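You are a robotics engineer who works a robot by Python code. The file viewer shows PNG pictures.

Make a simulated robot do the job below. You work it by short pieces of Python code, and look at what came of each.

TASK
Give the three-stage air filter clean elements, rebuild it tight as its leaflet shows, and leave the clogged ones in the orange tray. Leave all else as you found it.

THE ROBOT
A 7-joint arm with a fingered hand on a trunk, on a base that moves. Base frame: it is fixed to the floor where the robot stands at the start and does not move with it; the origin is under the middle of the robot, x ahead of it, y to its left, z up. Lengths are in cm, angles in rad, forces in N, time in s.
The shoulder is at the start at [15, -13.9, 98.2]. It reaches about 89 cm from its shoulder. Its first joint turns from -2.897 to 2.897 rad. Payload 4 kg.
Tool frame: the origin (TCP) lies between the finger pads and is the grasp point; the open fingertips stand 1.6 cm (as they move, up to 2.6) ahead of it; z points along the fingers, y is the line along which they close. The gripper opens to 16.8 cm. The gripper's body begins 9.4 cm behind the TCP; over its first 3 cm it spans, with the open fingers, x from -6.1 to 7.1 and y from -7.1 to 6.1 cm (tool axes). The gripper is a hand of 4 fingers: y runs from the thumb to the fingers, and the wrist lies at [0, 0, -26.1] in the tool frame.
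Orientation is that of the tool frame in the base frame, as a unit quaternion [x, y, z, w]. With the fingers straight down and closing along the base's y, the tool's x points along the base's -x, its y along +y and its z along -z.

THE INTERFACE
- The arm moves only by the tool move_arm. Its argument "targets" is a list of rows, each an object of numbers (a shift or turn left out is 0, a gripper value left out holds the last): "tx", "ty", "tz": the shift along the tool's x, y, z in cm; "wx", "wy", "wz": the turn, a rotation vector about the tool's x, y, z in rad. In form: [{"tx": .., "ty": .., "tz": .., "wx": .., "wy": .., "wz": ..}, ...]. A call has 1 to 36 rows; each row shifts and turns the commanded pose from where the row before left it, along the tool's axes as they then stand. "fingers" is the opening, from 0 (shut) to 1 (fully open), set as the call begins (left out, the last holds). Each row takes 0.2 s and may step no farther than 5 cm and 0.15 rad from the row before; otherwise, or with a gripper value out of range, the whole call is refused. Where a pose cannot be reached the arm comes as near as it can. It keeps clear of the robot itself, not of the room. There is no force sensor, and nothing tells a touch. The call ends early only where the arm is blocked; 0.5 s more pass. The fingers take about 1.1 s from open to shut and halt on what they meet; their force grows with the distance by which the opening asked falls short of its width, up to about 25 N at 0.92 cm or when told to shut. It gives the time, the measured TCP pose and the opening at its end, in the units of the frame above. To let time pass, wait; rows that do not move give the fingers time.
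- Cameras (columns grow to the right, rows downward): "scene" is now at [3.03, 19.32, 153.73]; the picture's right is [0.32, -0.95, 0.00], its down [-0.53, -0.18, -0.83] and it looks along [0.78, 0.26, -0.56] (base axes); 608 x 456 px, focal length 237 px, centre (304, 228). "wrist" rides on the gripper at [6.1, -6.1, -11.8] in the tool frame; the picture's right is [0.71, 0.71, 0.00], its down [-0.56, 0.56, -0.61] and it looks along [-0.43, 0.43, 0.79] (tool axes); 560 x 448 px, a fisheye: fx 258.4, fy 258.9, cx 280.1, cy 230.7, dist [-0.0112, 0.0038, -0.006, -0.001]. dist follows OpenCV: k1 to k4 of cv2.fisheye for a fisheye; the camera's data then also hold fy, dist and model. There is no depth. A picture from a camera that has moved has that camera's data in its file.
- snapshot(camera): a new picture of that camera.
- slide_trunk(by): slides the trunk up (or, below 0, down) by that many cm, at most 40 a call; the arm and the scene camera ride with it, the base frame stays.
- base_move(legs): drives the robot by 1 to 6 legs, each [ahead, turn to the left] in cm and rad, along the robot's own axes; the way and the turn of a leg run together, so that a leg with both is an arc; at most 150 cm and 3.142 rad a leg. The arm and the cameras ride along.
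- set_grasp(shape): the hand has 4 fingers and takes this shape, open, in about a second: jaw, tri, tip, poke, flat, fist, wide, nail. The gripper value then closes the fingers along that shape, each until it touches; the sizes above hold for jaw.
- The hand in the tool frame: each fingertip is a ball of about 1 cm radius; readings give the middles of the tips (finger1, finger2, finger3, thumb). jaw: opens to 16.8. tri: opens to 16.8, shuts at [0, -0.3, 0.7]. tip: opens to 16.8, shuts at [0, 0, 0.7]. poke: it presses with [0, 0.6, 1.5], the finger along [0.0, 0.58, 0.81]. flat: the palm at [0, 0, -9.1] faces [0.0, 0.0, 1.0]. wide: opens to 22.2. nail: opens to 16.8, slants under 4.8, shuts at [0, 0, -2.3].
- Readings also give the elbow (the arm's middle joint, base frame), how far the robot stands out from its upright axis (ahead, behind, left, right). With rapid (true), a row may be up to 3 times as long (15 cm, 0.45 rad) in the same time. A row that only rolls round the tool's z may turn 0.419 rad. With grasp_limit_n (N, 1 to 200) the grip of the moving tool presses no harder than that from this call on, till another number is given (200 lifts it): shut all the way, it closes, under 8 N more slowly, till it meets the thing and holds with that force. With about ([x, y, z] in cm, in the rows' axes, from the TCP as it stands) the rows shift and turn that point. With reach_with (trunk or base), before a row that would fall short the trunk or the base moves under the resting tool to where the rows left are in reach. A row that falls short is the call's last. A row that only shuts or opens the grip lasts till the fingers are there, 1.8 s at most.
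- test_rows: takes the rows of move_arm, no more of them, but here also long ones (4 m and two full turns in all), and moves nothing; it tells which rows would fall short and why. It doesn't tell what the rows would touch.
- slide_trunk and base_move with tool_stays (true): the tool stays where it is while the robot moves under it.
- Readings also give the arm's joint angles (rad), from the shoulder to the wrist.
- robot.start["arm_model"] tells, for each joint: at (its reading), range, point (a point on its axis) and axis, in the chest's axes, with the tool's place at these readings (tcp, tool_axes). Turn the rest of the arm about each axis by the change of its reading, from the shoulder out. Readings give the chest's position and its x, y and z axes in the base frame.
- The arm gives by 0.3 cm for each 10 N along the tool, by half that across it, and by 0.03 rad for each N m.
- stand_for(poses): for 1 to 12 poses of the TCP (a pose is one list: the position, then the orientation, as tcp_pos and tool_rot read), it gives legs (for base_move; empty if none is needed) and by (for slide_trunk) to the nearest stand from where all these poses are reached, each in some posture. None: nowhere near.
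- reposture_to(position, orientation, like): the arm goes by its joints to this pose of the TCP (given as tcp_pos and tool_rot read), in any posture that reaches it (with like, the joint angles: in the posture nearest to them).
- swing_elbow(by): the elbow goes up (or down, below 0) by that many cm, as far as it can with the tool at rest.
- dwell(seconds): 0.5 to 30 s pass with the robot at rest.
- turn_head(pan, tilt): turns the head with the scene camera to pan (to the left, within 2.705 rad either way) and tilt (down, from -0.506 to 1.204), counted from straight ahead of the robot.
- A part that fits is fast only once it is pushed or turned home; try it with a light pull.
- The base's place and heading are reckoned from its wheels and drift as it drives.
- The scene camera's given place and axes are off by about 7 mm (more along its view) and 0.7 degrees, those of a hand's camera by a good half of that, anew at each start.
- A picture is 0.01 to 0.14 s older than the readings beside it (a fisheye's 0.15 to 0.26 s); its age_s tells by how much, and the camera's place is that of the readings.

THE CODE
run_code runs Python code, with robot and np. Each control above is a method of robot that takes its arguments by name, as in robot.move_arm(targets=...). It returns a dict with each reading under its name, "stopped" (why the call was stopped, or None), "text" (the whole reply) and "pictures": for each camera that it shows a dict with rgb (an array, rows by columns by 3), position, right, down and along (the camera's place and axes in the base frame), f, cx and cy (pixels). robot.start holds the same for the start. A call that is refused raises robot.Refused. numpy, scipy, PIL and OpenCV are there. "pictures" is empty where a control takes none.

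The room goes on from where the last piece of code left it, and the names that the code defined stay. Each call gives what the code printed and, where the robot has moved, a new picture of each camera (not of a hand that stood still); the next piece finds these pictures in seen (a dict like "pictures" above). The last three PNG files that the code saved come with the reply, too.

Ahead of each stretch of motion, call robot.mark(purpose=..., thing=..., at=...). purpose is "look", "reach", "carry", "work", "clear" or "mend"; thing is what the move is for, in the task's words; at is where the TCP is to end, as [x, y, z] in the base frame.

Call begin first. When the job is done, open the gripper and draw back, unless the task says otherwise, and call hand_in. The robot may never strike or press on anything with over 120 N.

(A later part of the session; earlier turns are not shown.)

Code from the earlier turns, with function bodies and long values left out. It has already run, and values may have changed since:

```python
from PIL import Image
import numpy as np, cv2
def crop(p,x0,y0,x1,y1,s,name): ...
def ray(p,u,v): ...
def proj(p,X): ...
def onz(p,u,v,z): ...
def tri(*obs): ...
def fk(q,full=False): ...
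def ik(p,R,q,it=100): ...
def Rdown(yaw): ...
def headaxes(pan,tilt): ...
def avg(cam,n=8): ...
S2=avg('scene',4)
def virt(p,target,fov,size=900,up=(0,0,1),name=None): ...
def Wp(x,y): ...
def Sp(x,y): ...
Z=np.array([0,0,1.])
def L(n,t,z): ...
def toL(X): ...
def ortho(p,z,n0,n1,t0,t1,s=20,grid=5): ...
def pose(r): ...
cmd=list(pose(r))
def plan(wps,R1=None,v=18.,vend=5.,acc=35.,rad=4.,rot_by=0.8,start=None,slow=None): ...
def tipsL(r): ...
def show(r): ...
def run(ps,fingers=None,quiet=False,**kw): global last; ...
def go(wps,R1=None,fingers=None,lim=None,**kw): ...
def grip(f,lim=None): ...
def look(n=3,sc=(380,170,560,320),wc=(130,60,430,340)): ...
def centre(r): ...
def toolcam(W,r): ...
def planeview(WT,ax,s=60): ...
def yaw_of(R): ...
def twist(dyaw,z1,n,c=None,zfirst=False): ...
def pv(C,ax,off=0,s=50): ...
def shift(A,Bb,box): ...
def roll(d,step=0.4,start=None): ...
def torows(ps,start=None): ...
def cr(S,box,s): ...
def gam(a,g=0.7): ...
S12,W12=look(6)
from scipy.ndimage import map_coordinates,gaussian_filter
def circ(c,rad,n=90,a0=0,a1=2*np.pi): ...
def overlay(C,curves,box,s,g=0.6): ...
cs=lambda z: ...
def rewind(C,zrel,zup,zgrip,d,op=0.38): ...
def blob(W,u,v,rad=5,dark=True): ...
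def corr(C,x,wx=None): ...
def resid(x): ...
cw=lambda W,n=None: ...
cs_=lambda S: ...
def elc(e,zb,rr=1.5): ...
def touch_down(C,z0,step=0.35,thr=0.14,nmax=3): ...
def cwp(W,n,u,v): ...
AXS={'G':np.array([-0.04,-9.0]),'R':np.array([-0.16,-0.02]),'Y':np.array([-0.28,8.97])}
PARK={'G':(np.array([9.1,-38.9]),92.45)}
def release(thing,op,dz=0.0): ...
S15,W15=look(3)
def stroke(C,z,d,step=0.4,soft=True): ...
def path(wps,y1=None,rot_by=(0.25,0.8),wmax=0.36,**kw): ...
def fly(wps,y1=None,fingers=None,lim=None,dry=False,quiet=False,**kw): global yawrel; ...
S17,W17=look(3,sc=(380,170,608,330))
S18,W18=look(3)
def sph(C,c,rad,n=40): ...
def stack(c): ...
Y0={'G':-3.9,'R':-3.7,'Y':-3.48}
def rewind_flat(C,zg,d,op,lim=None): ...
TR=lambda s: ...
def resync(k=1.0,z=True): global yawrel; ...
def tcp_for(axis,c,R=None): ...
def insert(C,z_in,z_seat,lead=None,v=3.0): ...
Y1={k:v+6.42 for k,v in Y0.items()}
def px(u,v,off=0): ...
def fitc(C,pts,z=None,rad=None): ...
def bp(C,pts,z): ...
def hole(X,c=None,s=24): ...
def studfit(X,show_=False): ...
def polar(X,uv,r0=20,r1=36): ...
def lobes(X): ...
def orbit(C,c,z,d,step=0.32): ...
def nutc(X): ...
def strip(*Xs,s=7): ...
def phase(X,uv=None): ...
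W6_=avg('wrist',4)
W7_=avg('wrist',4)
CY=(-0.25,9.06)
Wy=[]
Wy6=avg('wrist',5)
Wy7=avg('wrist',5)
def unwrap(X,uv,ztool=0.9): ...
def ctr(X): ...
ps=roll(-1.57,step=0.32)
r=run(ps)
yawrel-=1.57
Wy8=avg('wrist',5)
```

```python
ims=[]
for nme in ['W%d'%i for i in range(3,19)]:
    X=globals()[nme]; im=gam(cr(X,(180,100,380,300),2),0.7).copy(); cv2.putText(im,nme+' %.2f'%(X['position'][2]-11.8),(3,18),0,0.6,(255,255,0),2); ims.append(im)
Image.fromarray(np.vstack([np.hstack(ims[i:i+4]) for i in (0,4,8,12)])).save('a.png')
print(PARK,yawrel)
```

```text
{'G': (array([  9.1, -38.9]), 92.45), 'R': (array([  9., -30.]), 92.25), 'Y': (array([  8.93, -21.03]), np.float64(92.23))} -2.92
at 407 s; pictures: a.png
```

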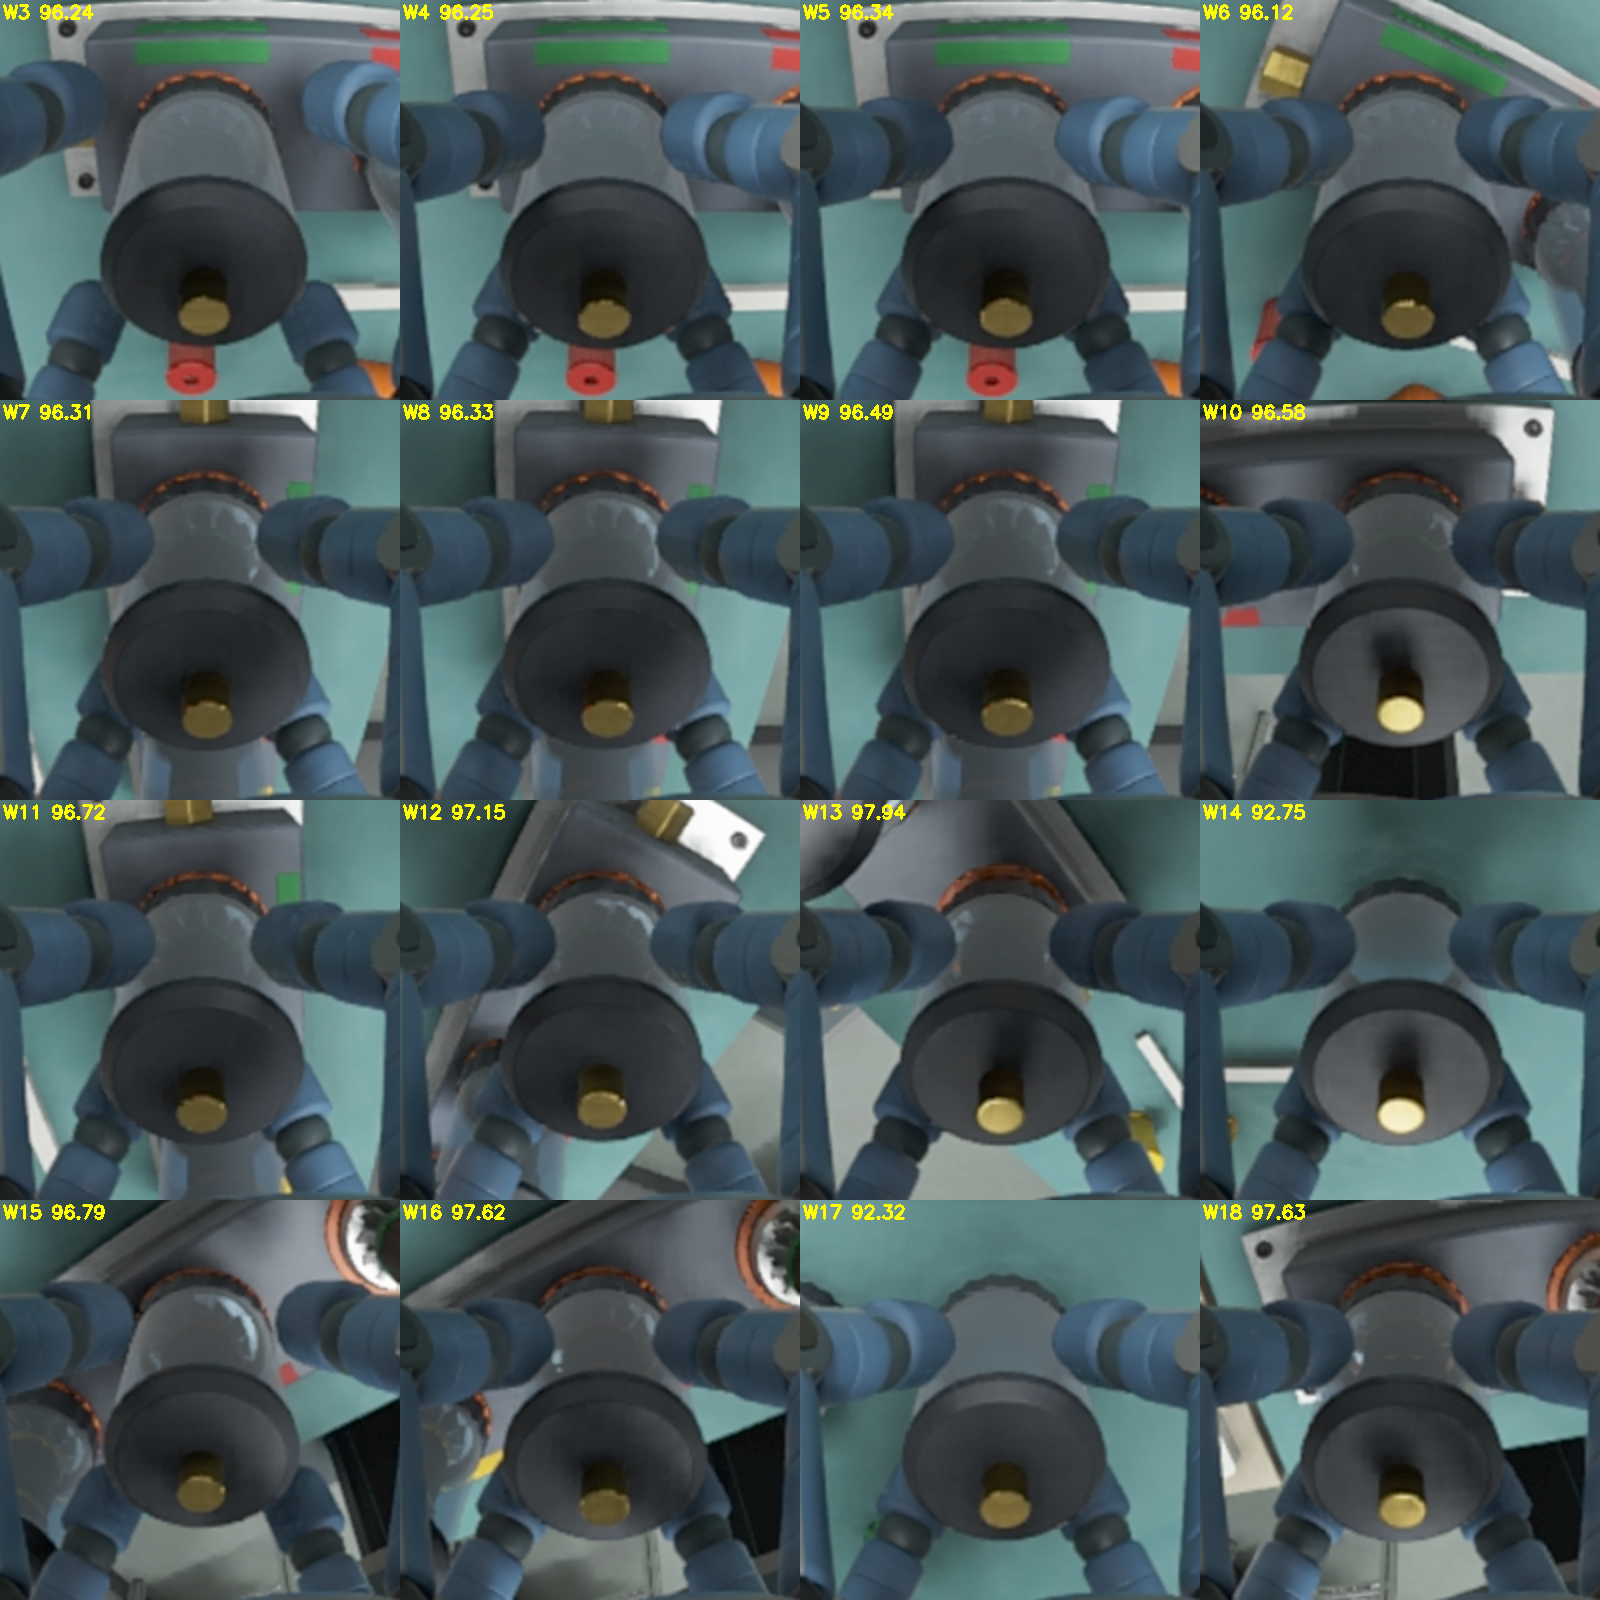

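```python
WY_t=Wy8
release('black nut of the yellow stage',0.45)
PB=PARK['Y'][0].copy()
robot.mark(purpose='reach',thing='bowl of the yellow stage',at=L(*PB,92.45).tolist())
r=fly([L(*CY,102),L(6,-8,103),L(*PB,102.5),L(*PB,98)],y1=0.0,rad=[3,8,3.5],rot_by=(0.1,0.8),wmax=0.4,vend=4)
W=avg('wrist',5); S=avg('scene',6)
Cw=cw(W)
Image.fromarray(overlay(Cw,[circ(L(*PB,93.83),2.5,60),circ(L(*PB,84.7),2.9,60),circ(L(*PB,95.08),0.55,20)],(200,110,360,270),7,0.7)).save('a.png')
Image.fromarray(gam(cr(S,(375,190,605,310),6),0.8)).save('b.png')
```

```text
t 411.5 stop None | tcpL [  9.33 -20.76  97.93] err [ 0.4   0.27 -0.07] rot err [-0.002 -0.003  0.012] w 7.59 q [ 0.6  -0.38  0.1   1.88  0.    1.16 -0.99] trunk 4.4
at 412 s; pictures: scene, wrist, a.png, b.png
```

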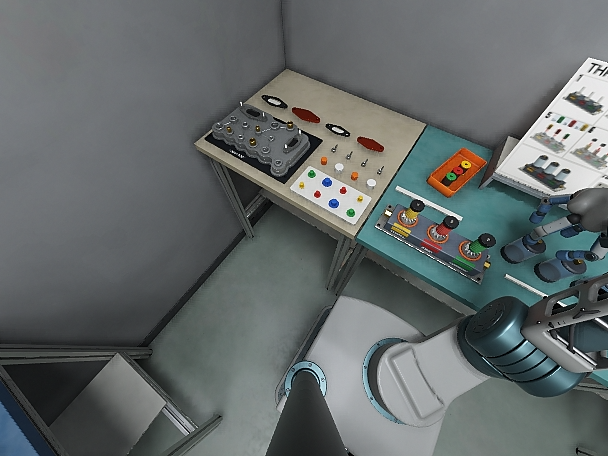

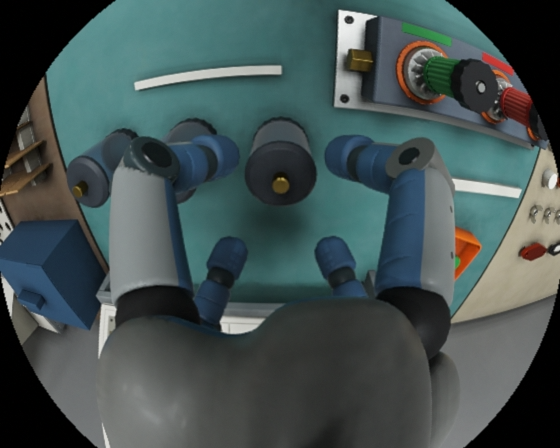

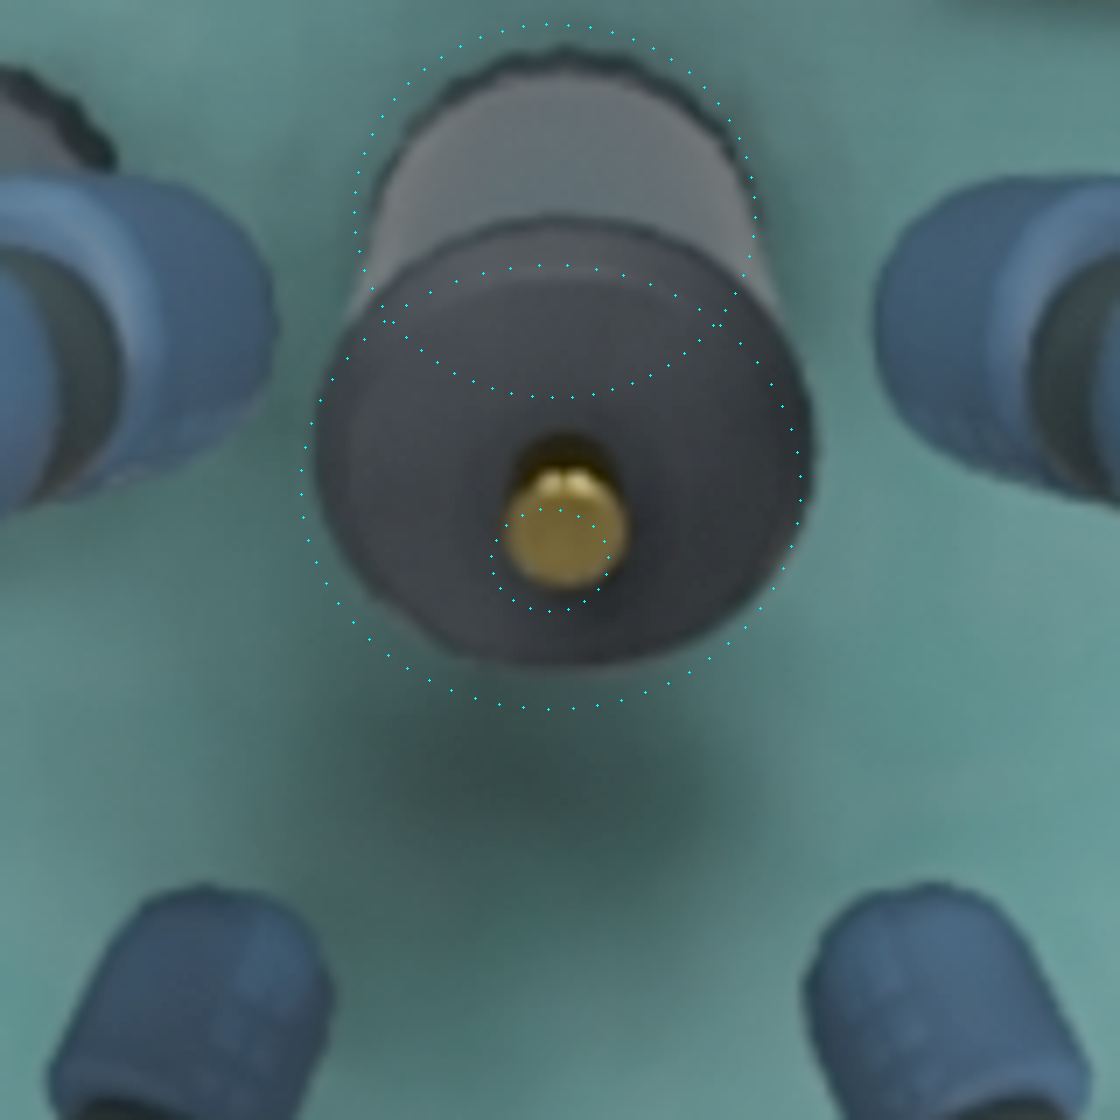

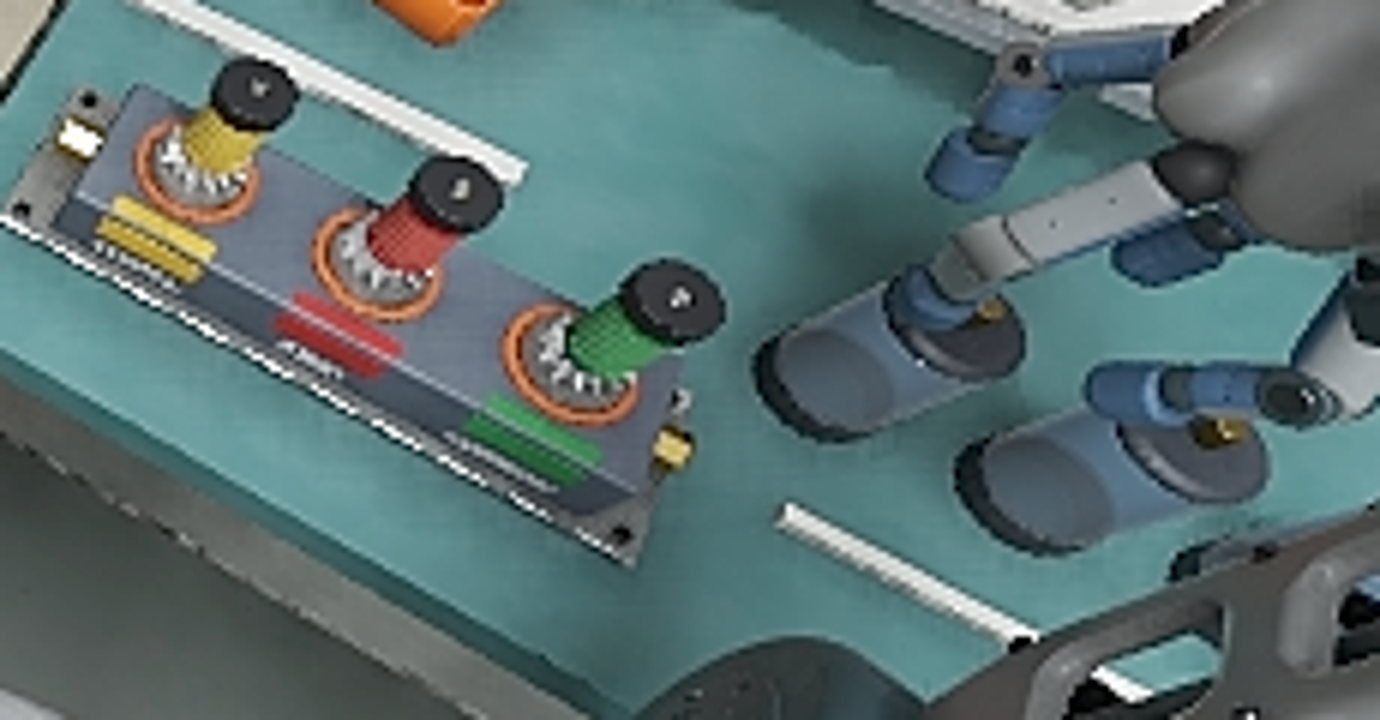

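```python
Sst=S
PBc=PB+np.array([-0.2,-0.05])
r=fly([L(*PBc,96),L(*PBc,92.45)],v=12,vend=4,rad=0.5)
r=grip(0.0,25); cB=centre(r)
W=avg('wrist',5); WpB=W
Image.fromarray(np.hstack([gam(cr(X,(200,120,360,290),5),0.6) for X in (W17,W)])).save('a.png')
```

```text
t 412.7 stop None | tcpL [  8.99 -21.04  92.55] err [0.26 0.04 0.1 ] rot err [-0.002 -0.006  0.01 ] w 7.59 q [ 0.61 -0.38  0.17  1.99  0.    0.98 -0.99] trunk 4.4
t 414.2 stop None | tcpL [  9.11 -21.05  92.29] err [ 0.38  0.03 -0.16] rot err [-0.002 -0.006  0.01 ] w 5.08 q [ 0.6  -0.38  0.17  1.99  0.    0.98 -0.99] trunk 4.4
tips [[3.4, 0.03, 0.68], [0.02, 3.45, 0.68], [-3.53, -0.04, 0.66], [0.02, -3.5, 0.58]] centre tool [-0.06 -0.03  0.65] L [  9.14 -21.11  91.64] r 2.47
at 414 s; pictures: scene, wrist, a.png
```

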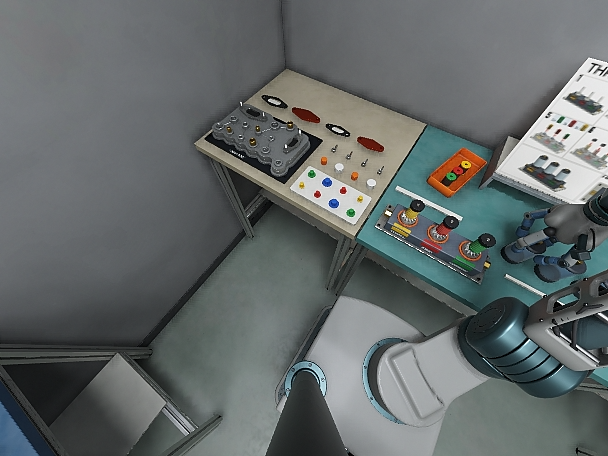

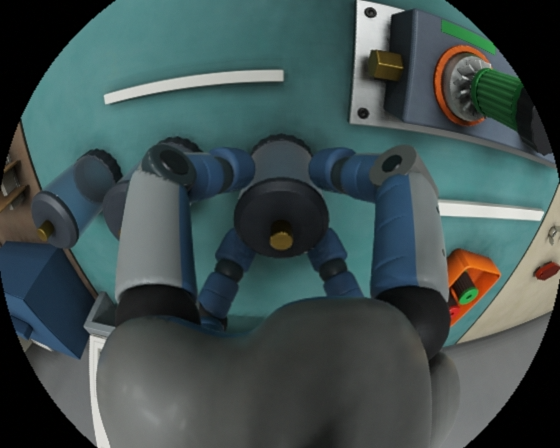

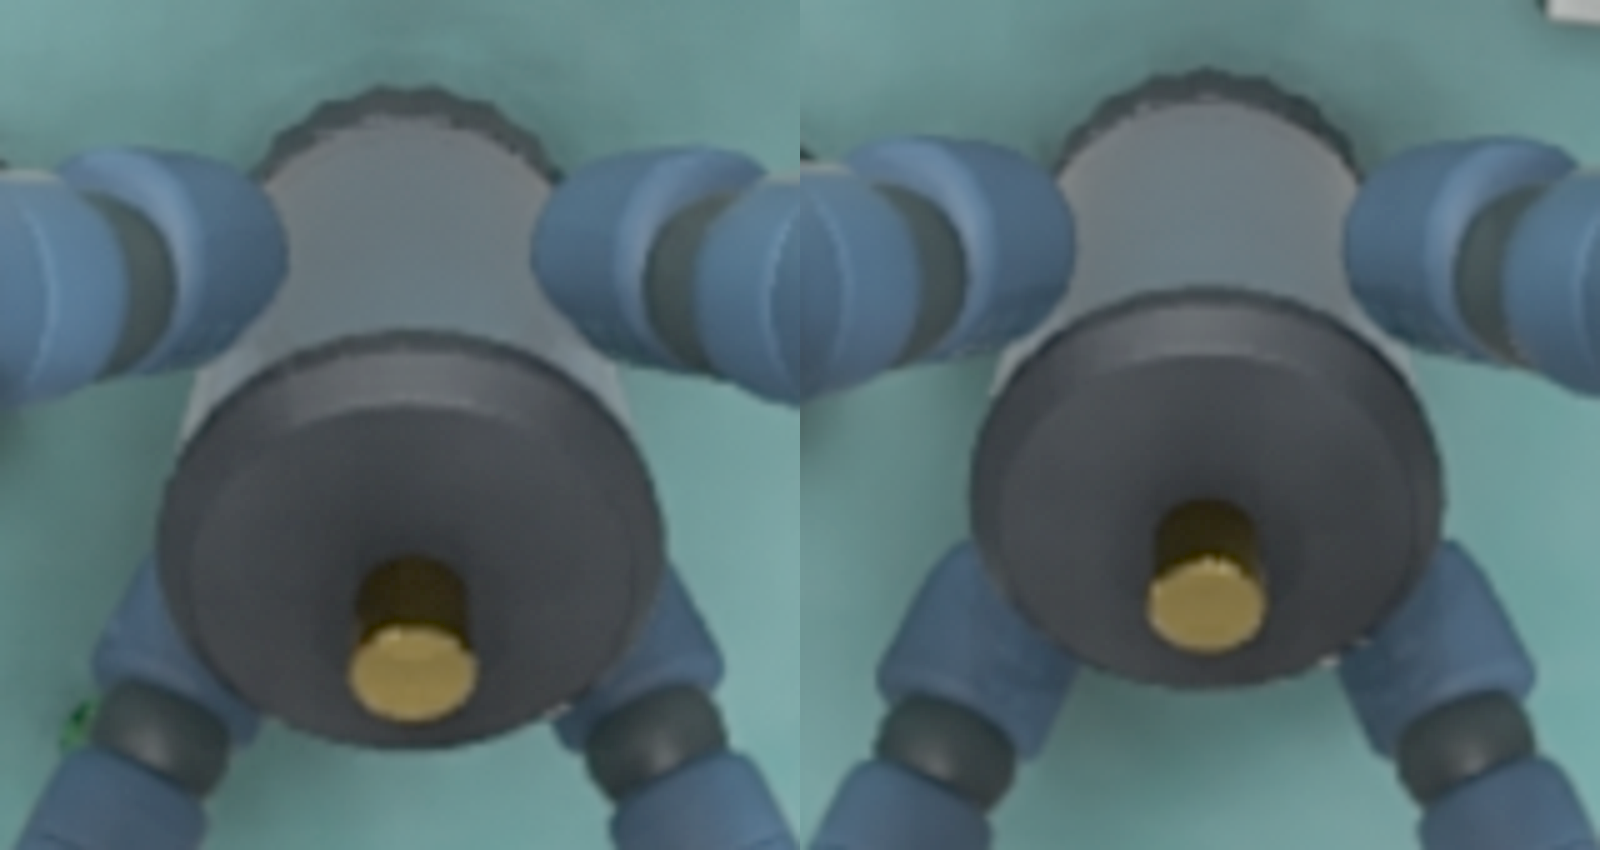

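```python
C=np.array([-0.25,9.05])
robot.mark(purpose='carry',thing='bowl of the yellow stage',at=L(*C,97.7).tolist())
r=fly([L(8.85,-21.05,101),L(8,-12,107.5),L(*C,108),L(*C,105.2)],y1=Y1['Y'],rad=[5,8,2.5],rot_by=(0.2,0.85),slow=(1.0,0.8,4),vend=3)
c=centre(r)
W=avg('wrist',6); S=avg('scene',6); WhB=W
Cw=cw(W); p,R_=pose(r)
Image.fromarray(overlay(Cw,[circ(L(*AXS['Y'],89.2),2.88,60),circ(p-7.65*Z,2.7,60)],(210,100,350,270),7,0.6)).save('a.png')
Image.fromarray(gam(cr(S,(385,165,465,245),12),0.8)).save('b.png')
```

```text
t 417.9 stop None | tcpL [ -0.33   8.93 105.24] err [-0.08 -0.12  0.04] rot err [-0.001 -0.004  0.009] w 5.14 q [ 0.41 -1.13 -0.08  1.82  0.01  1.4  -3.  ] trunk 4.4
tips [[3.33, 0.03, 0.55], [0.01, 3.27, 0.64], [-3.25, -0.01, 0.56], [-0.09, -3.33, 0.55]] centre tool [ 0.04 -0.03  0.57] L [ -0.28   8.91 104.67] r 2.3
at 418 s; pictures: scene, wrist, a.png, b.png
```

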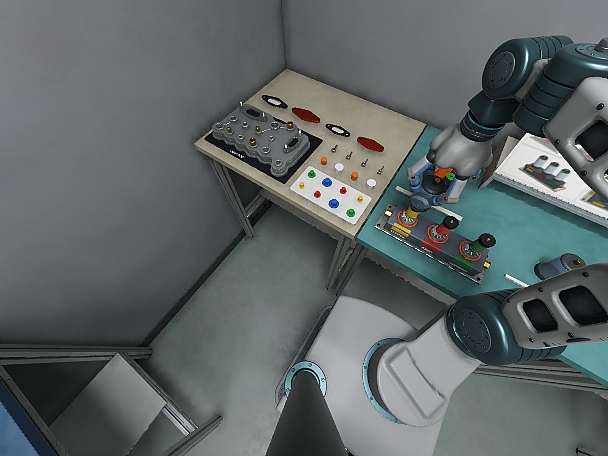

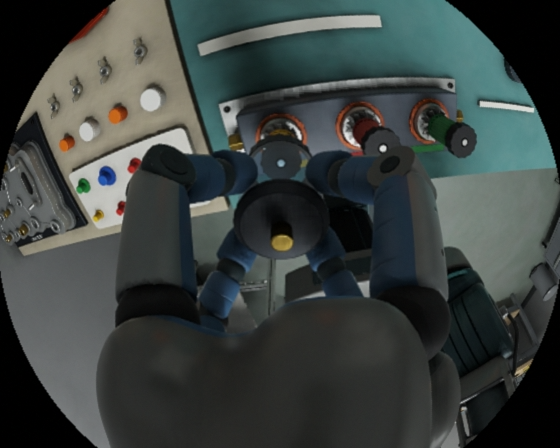

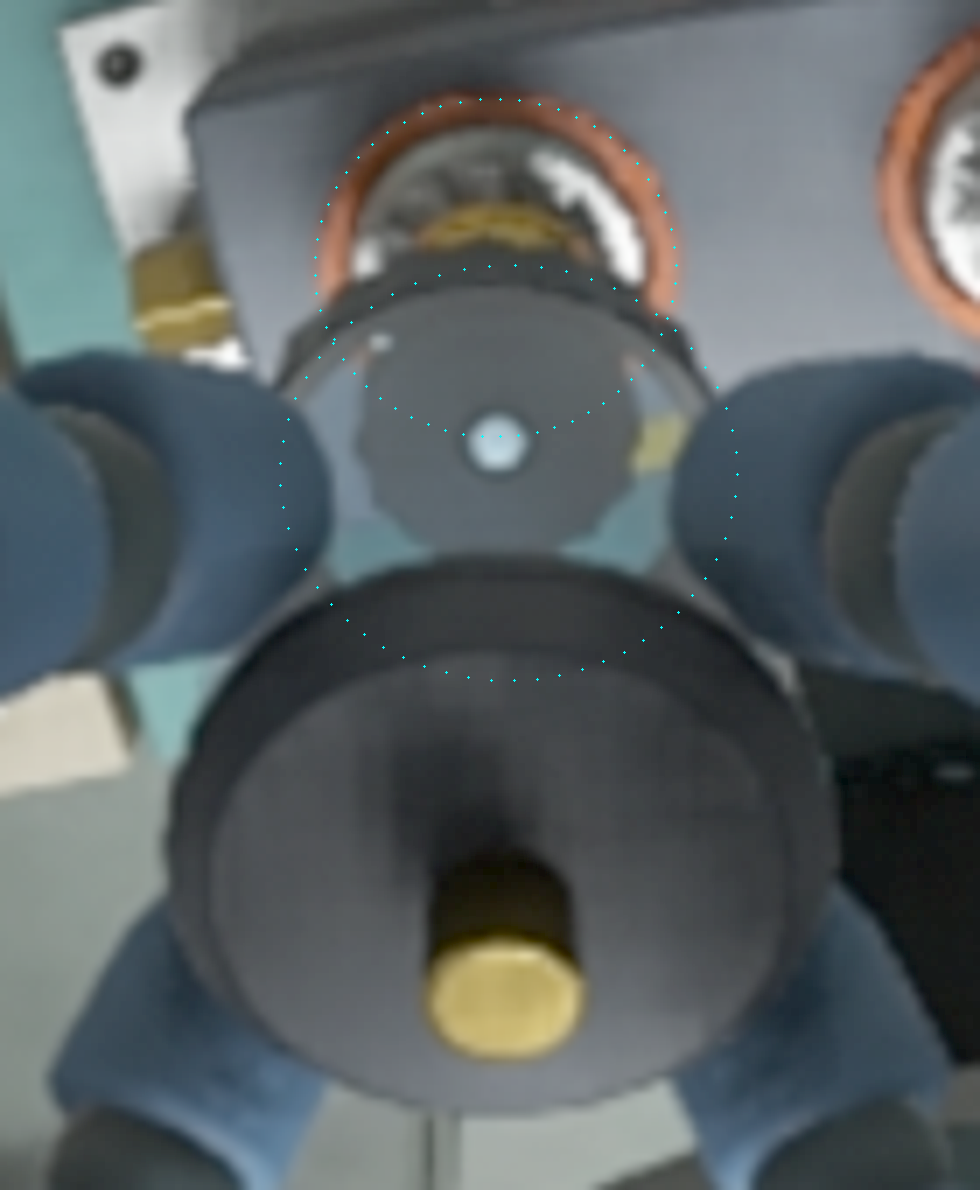

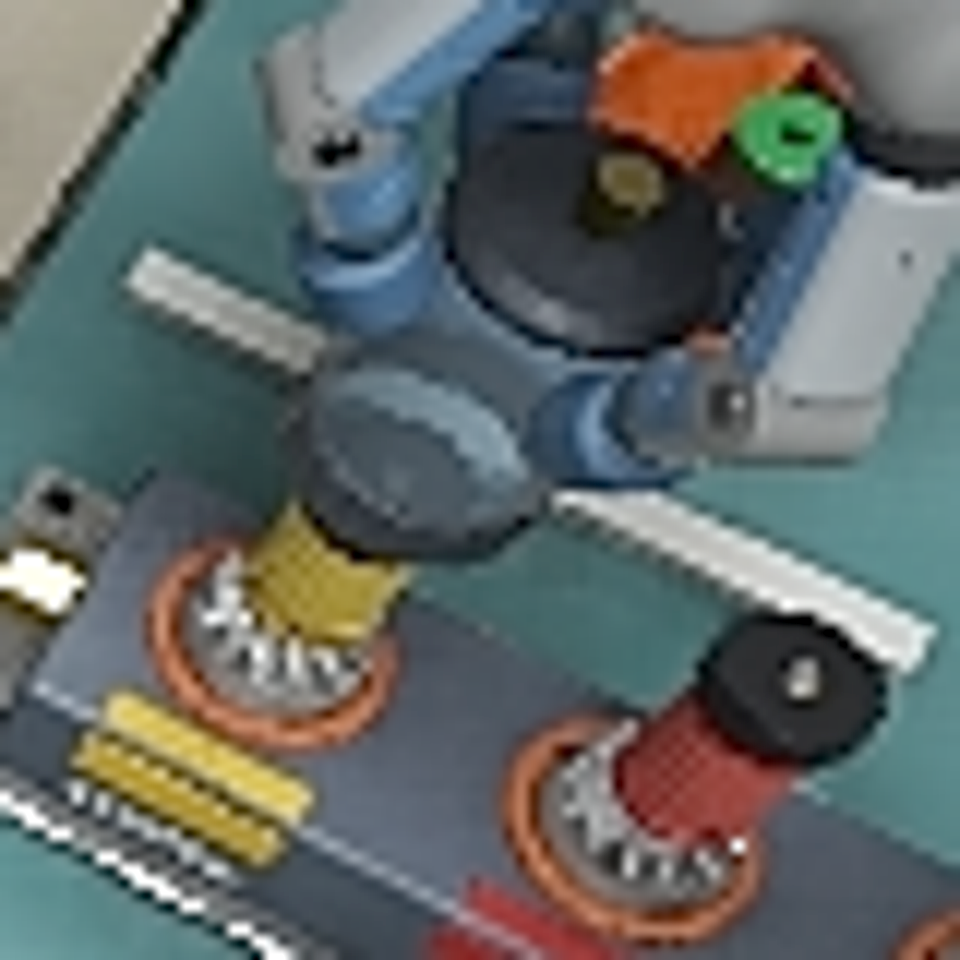

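```python
bx=(240,105,325,175)
def grid(X,box,s=12,g=0.5):
    im=gam(cr(X,box,s),g).copy(); return im
Image.fromarray(np.vstack([grid(WpB,(240,120,325,165),14),grid(WhB,(240,105,325,165),14)])).save('a.png')
```

```text
at 418 s; pictures: a.png
```

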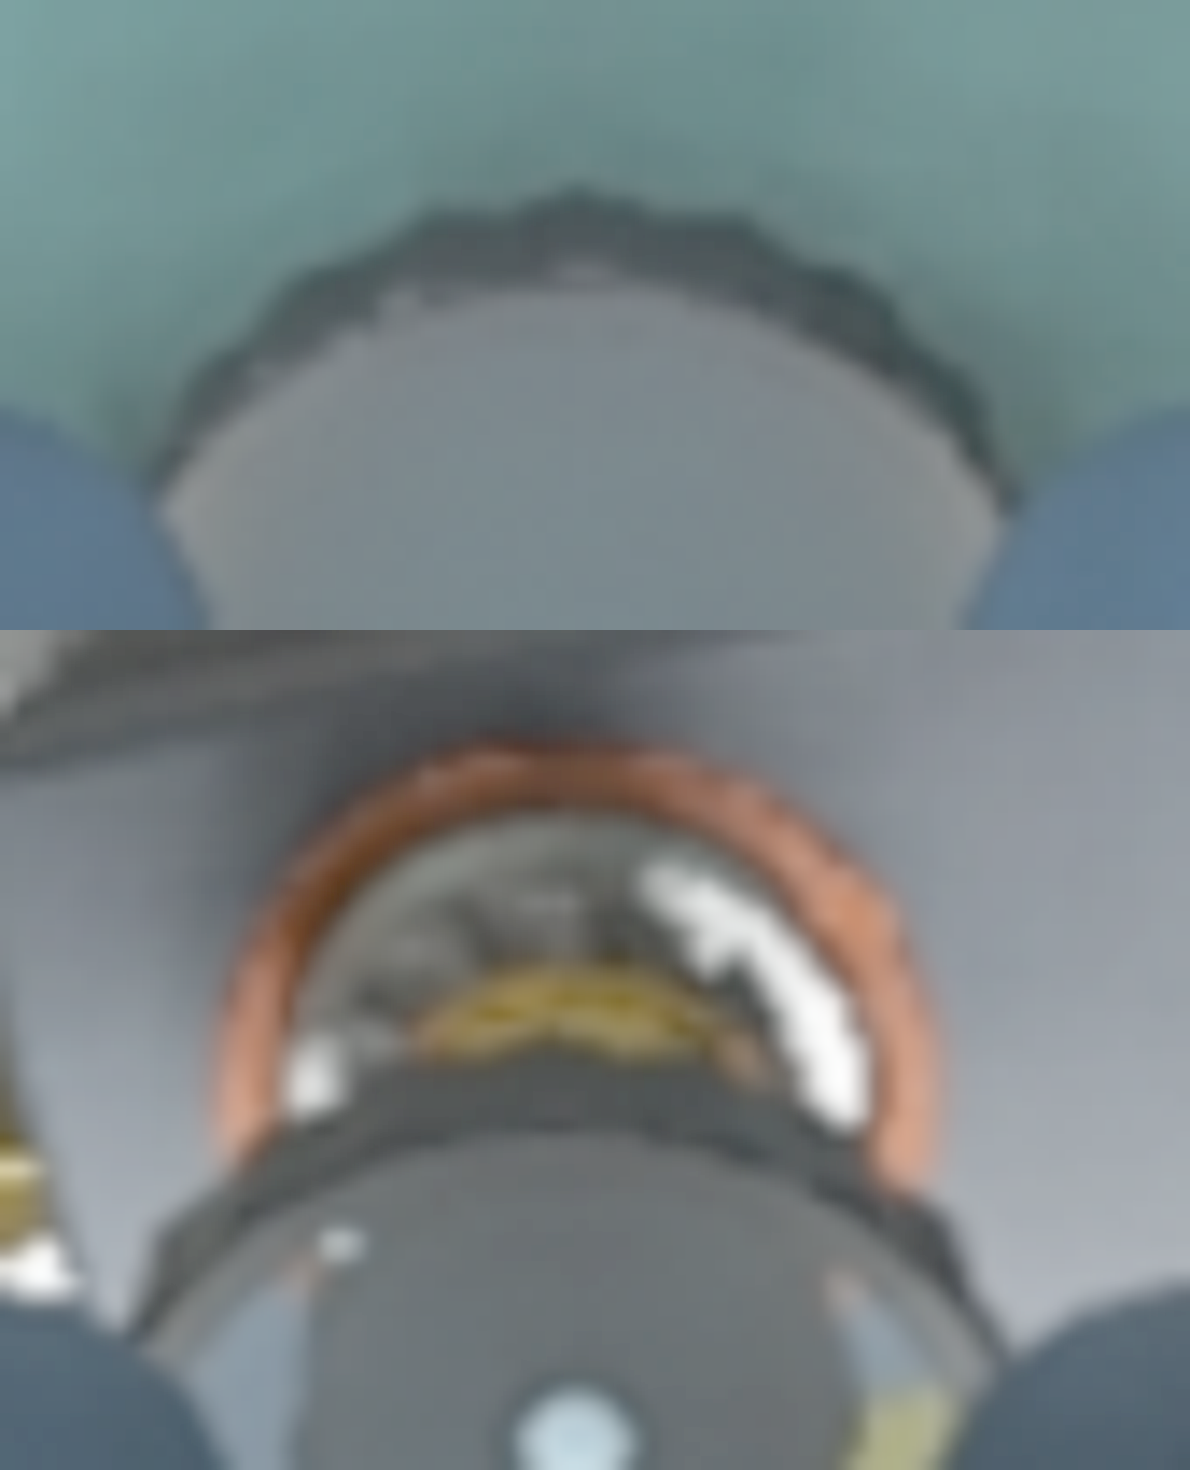

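```python
r=fly([L(*C,102),L(*C,98.6)],v=7,vend=2.5,rad=0.5,slow=(0,1.2,2.5)); c=centre(r)
W=avg('wrist',5); S=avg('scene',6)
Image.fromarray(np.hstack([gam(cr(X,(235,115,330,175),9),0.5) for X in (W18,W)])).save('a.png')
Image.fromarray(gam(cr(S,(385,180,445,240),14),0.8)).save('b.png')
```

```text
t 419.7 stop None | tcpL [-0.29  9.06 98.59] err [-0.04  0.01 -0.01] rot err [-0.001 -0.002  0.009] w 5.15 q [ 0.44 -1.16 -0.02  1.99  0.    1.17 -2.99] trunk 4.4
tips [[3.33, 0.03, 0.55], [0.01, 3.27, 0.64], [-3.25, -0.01, 0.56], [-0.09, -3.33, 0.55]] centre tool [ 0.04 -0.03  0.57] L [-0.24  9.05 98.02] r 2.3
at 420 s; pictures: scene, wrist, a.png, b.png
```

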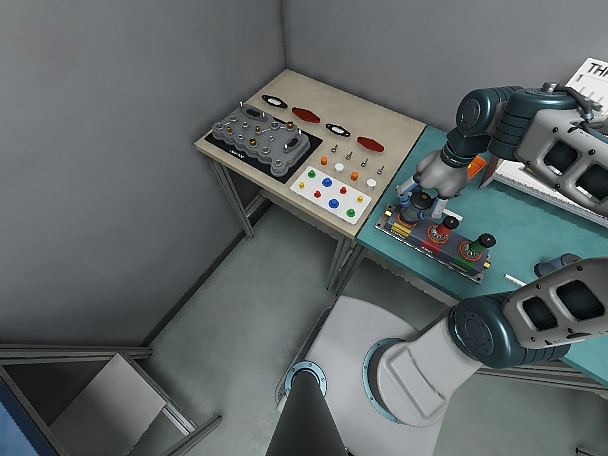

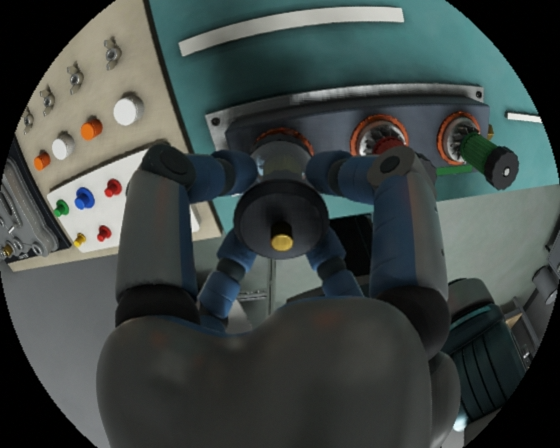

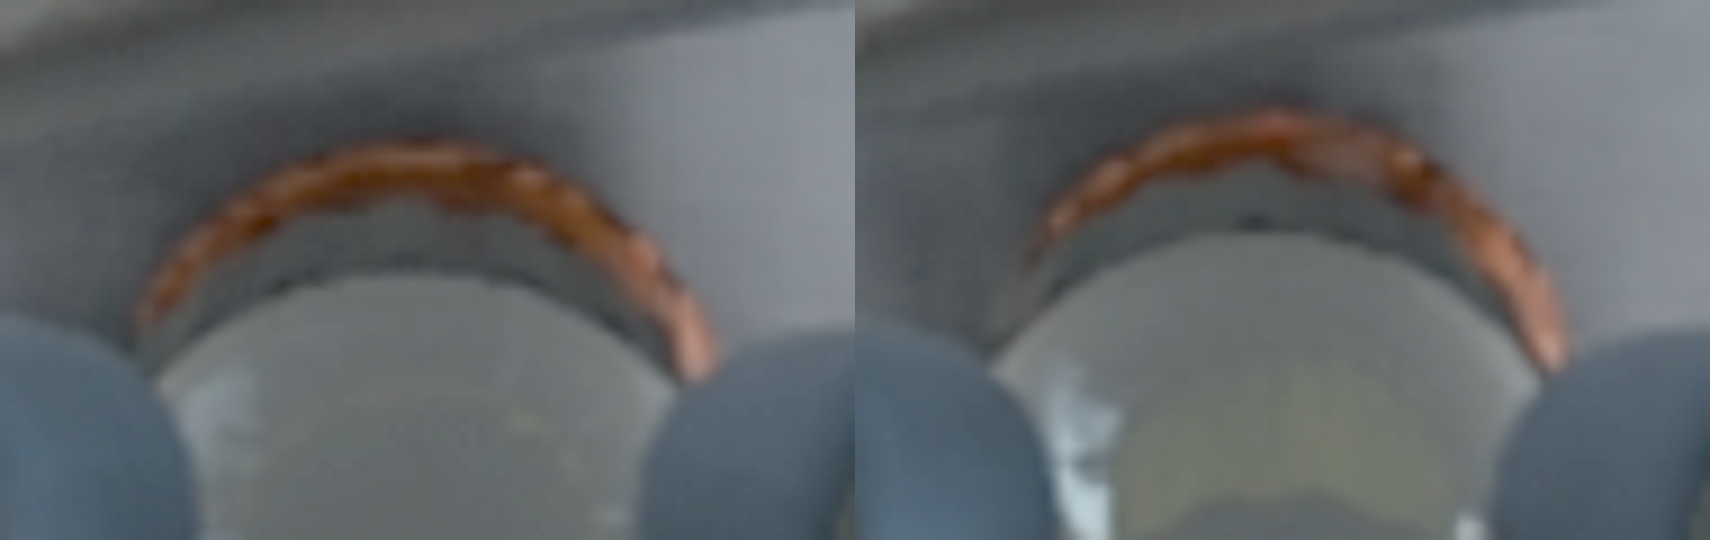

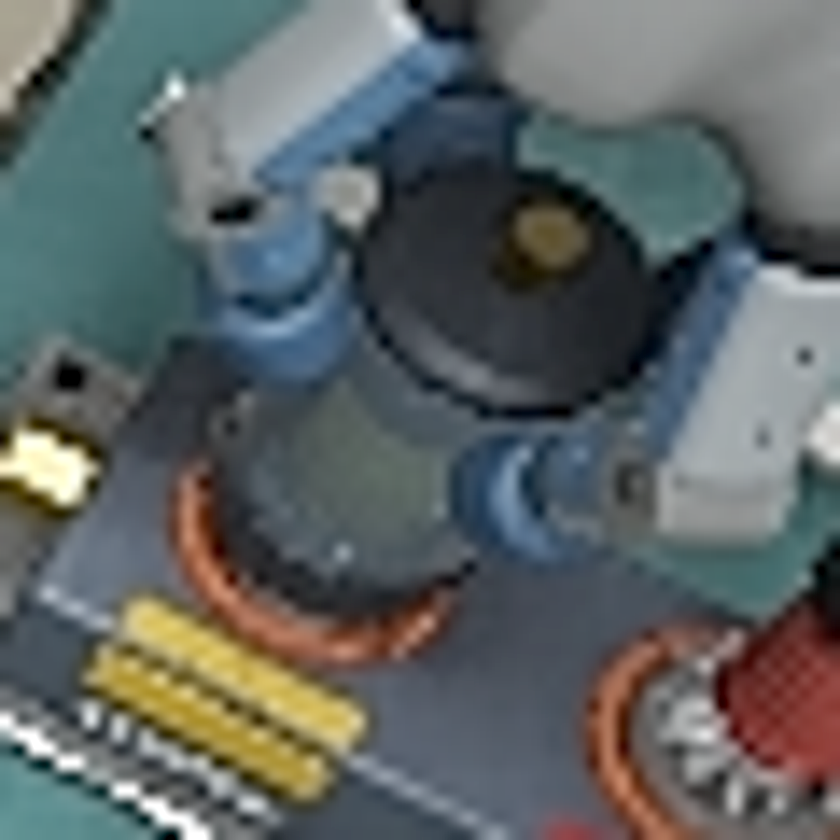

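```python
C=C+np.array([-0.02,-0.12]); R_=cmd[1]
r=run([(L(*C,98.45),R_),(L(*C,98.15),R_),(L(*C,97.85),R_)])
z=97.85
while r['tcp_pos'][2]-z<0.2 and z>97.0:
    z-=0.35; r=run([(L(*C,z),R_)])
c=centre(r)
W=avg('wrist',5); S=avg('scene',6)
Image.fromarray(np.hstack([gam(cr(X,(235,115,330,175),6),0.5) for X in (W12,W,W15)])).save('a.png')
Image.fromarray(np.hstack([gam(cr(X,(385,180,445,240),12),0.8) for X in (S2,S)])).save('b.png')
```

```text
t 420.5 stop None | tcpL [-0.24  8.91 97.91] err [ 0.03 -0.02  0.06] rot err [-0.001 -0.004  0.009] w 5.15 q [ 0.44 -1.16 -0.01  2.    0.    1.14 -2.99] trunk 4.4
t 420.8 stop None | tcpL [-0.24  8.91 97.89] err [ 0.03 -0.02  0.39] rot err [ 0.002 -0.004  0.008] w 5.15 q [ 0.44 -1.16 -0.01  2.    0.    1.14 -2.98] trunk 4.4
tips [[3.24, -0.02, 0.53], [0.01, 3.27, 0.64], [-3.25, -0.01, 0.56], [0.05, -3.32, 0.6]] centre tool [-0.   -0.03  0.58] L [-0.22  8.93 97.31] r 2.27
at 421 s; pictures: scene, wrist, a.png, b.png
```

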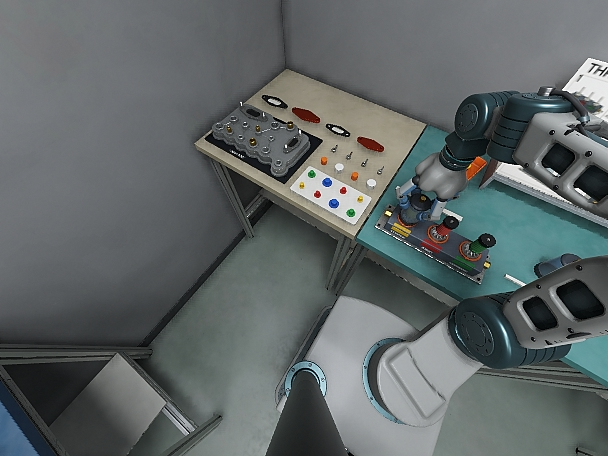

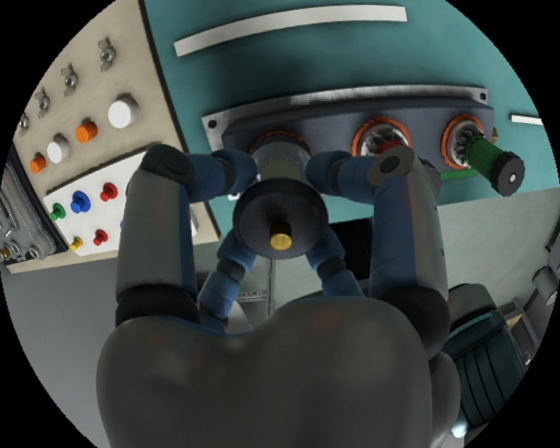

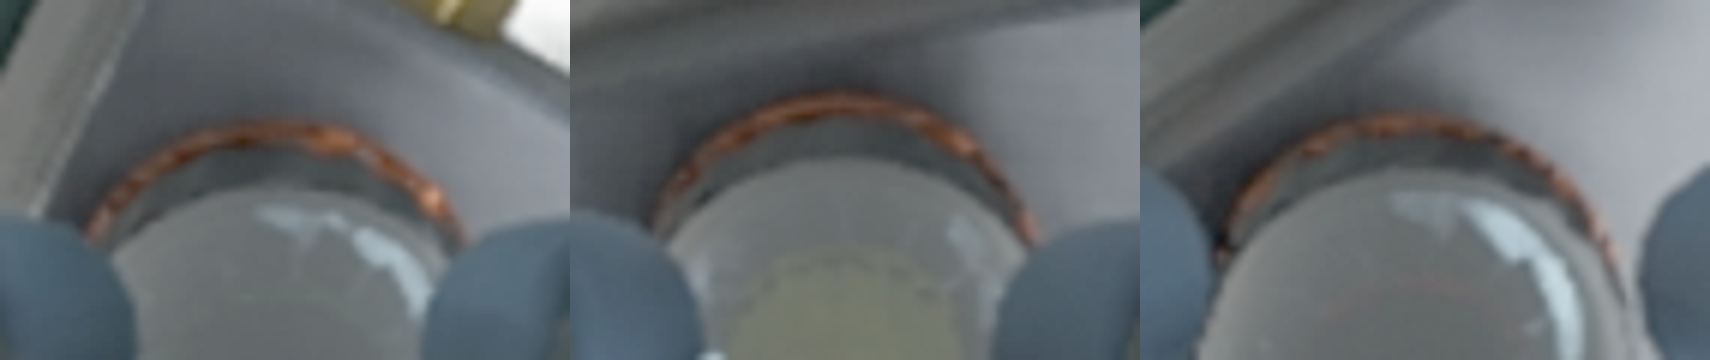

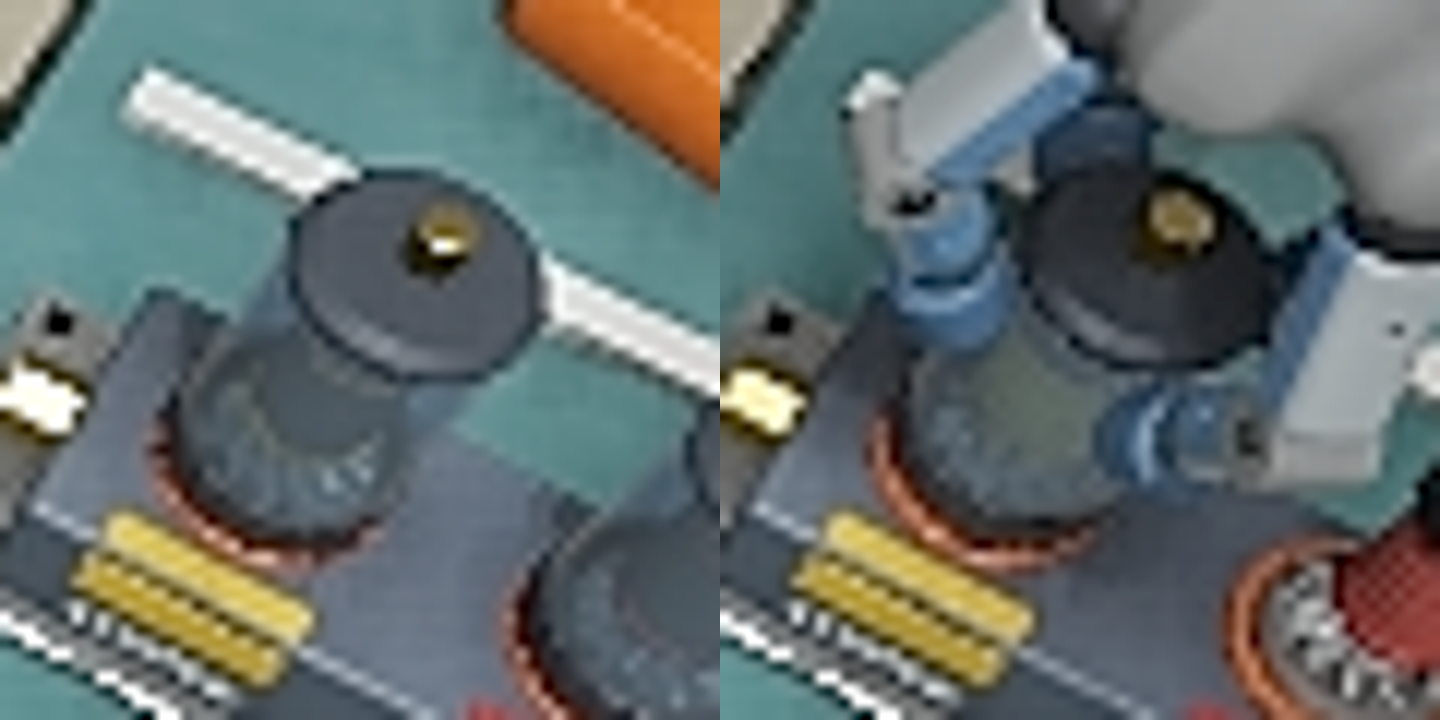

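```python
CY=(-0.25,8.99); d=Y0['Y']-Y1['Y']
robot.mark(purpose='work',thing='bowl of the yellow stage',at=L(*CY,97.55).tolist())
Wb0=W
r=stroke(CY,97.55,d); yawrel+=d; c=centre(r)
Wb1=avg('wrist',5)
Image.fromarray(np.hstack([gam(cr(X,(225,115,340,275),6),0.5) for X in (Wb0,Wb1)])).save('a.png')
```

```text
t 425.2 stop None | tcpL [-0.26  8.9  97.66] err [-0.01 -0.09  0.11] rot err [0.003 0.003 0.015] w 5.15 q [-0.39  0.1  -0.27  2.27 -0.01  1.14  3.01] trunk 4.4
tips [[3.24, -0.02, 0.53], [0.01, 3.27, 0.64], [-3.25, -0.01, 0.56], [0.05, -3.32, 0.6]] centre tool [-0.   -0.03  0.58] L [-0.24  8.92 97.08] r 2.27
at 425 s; pictures: scene, wrist, a.png
```

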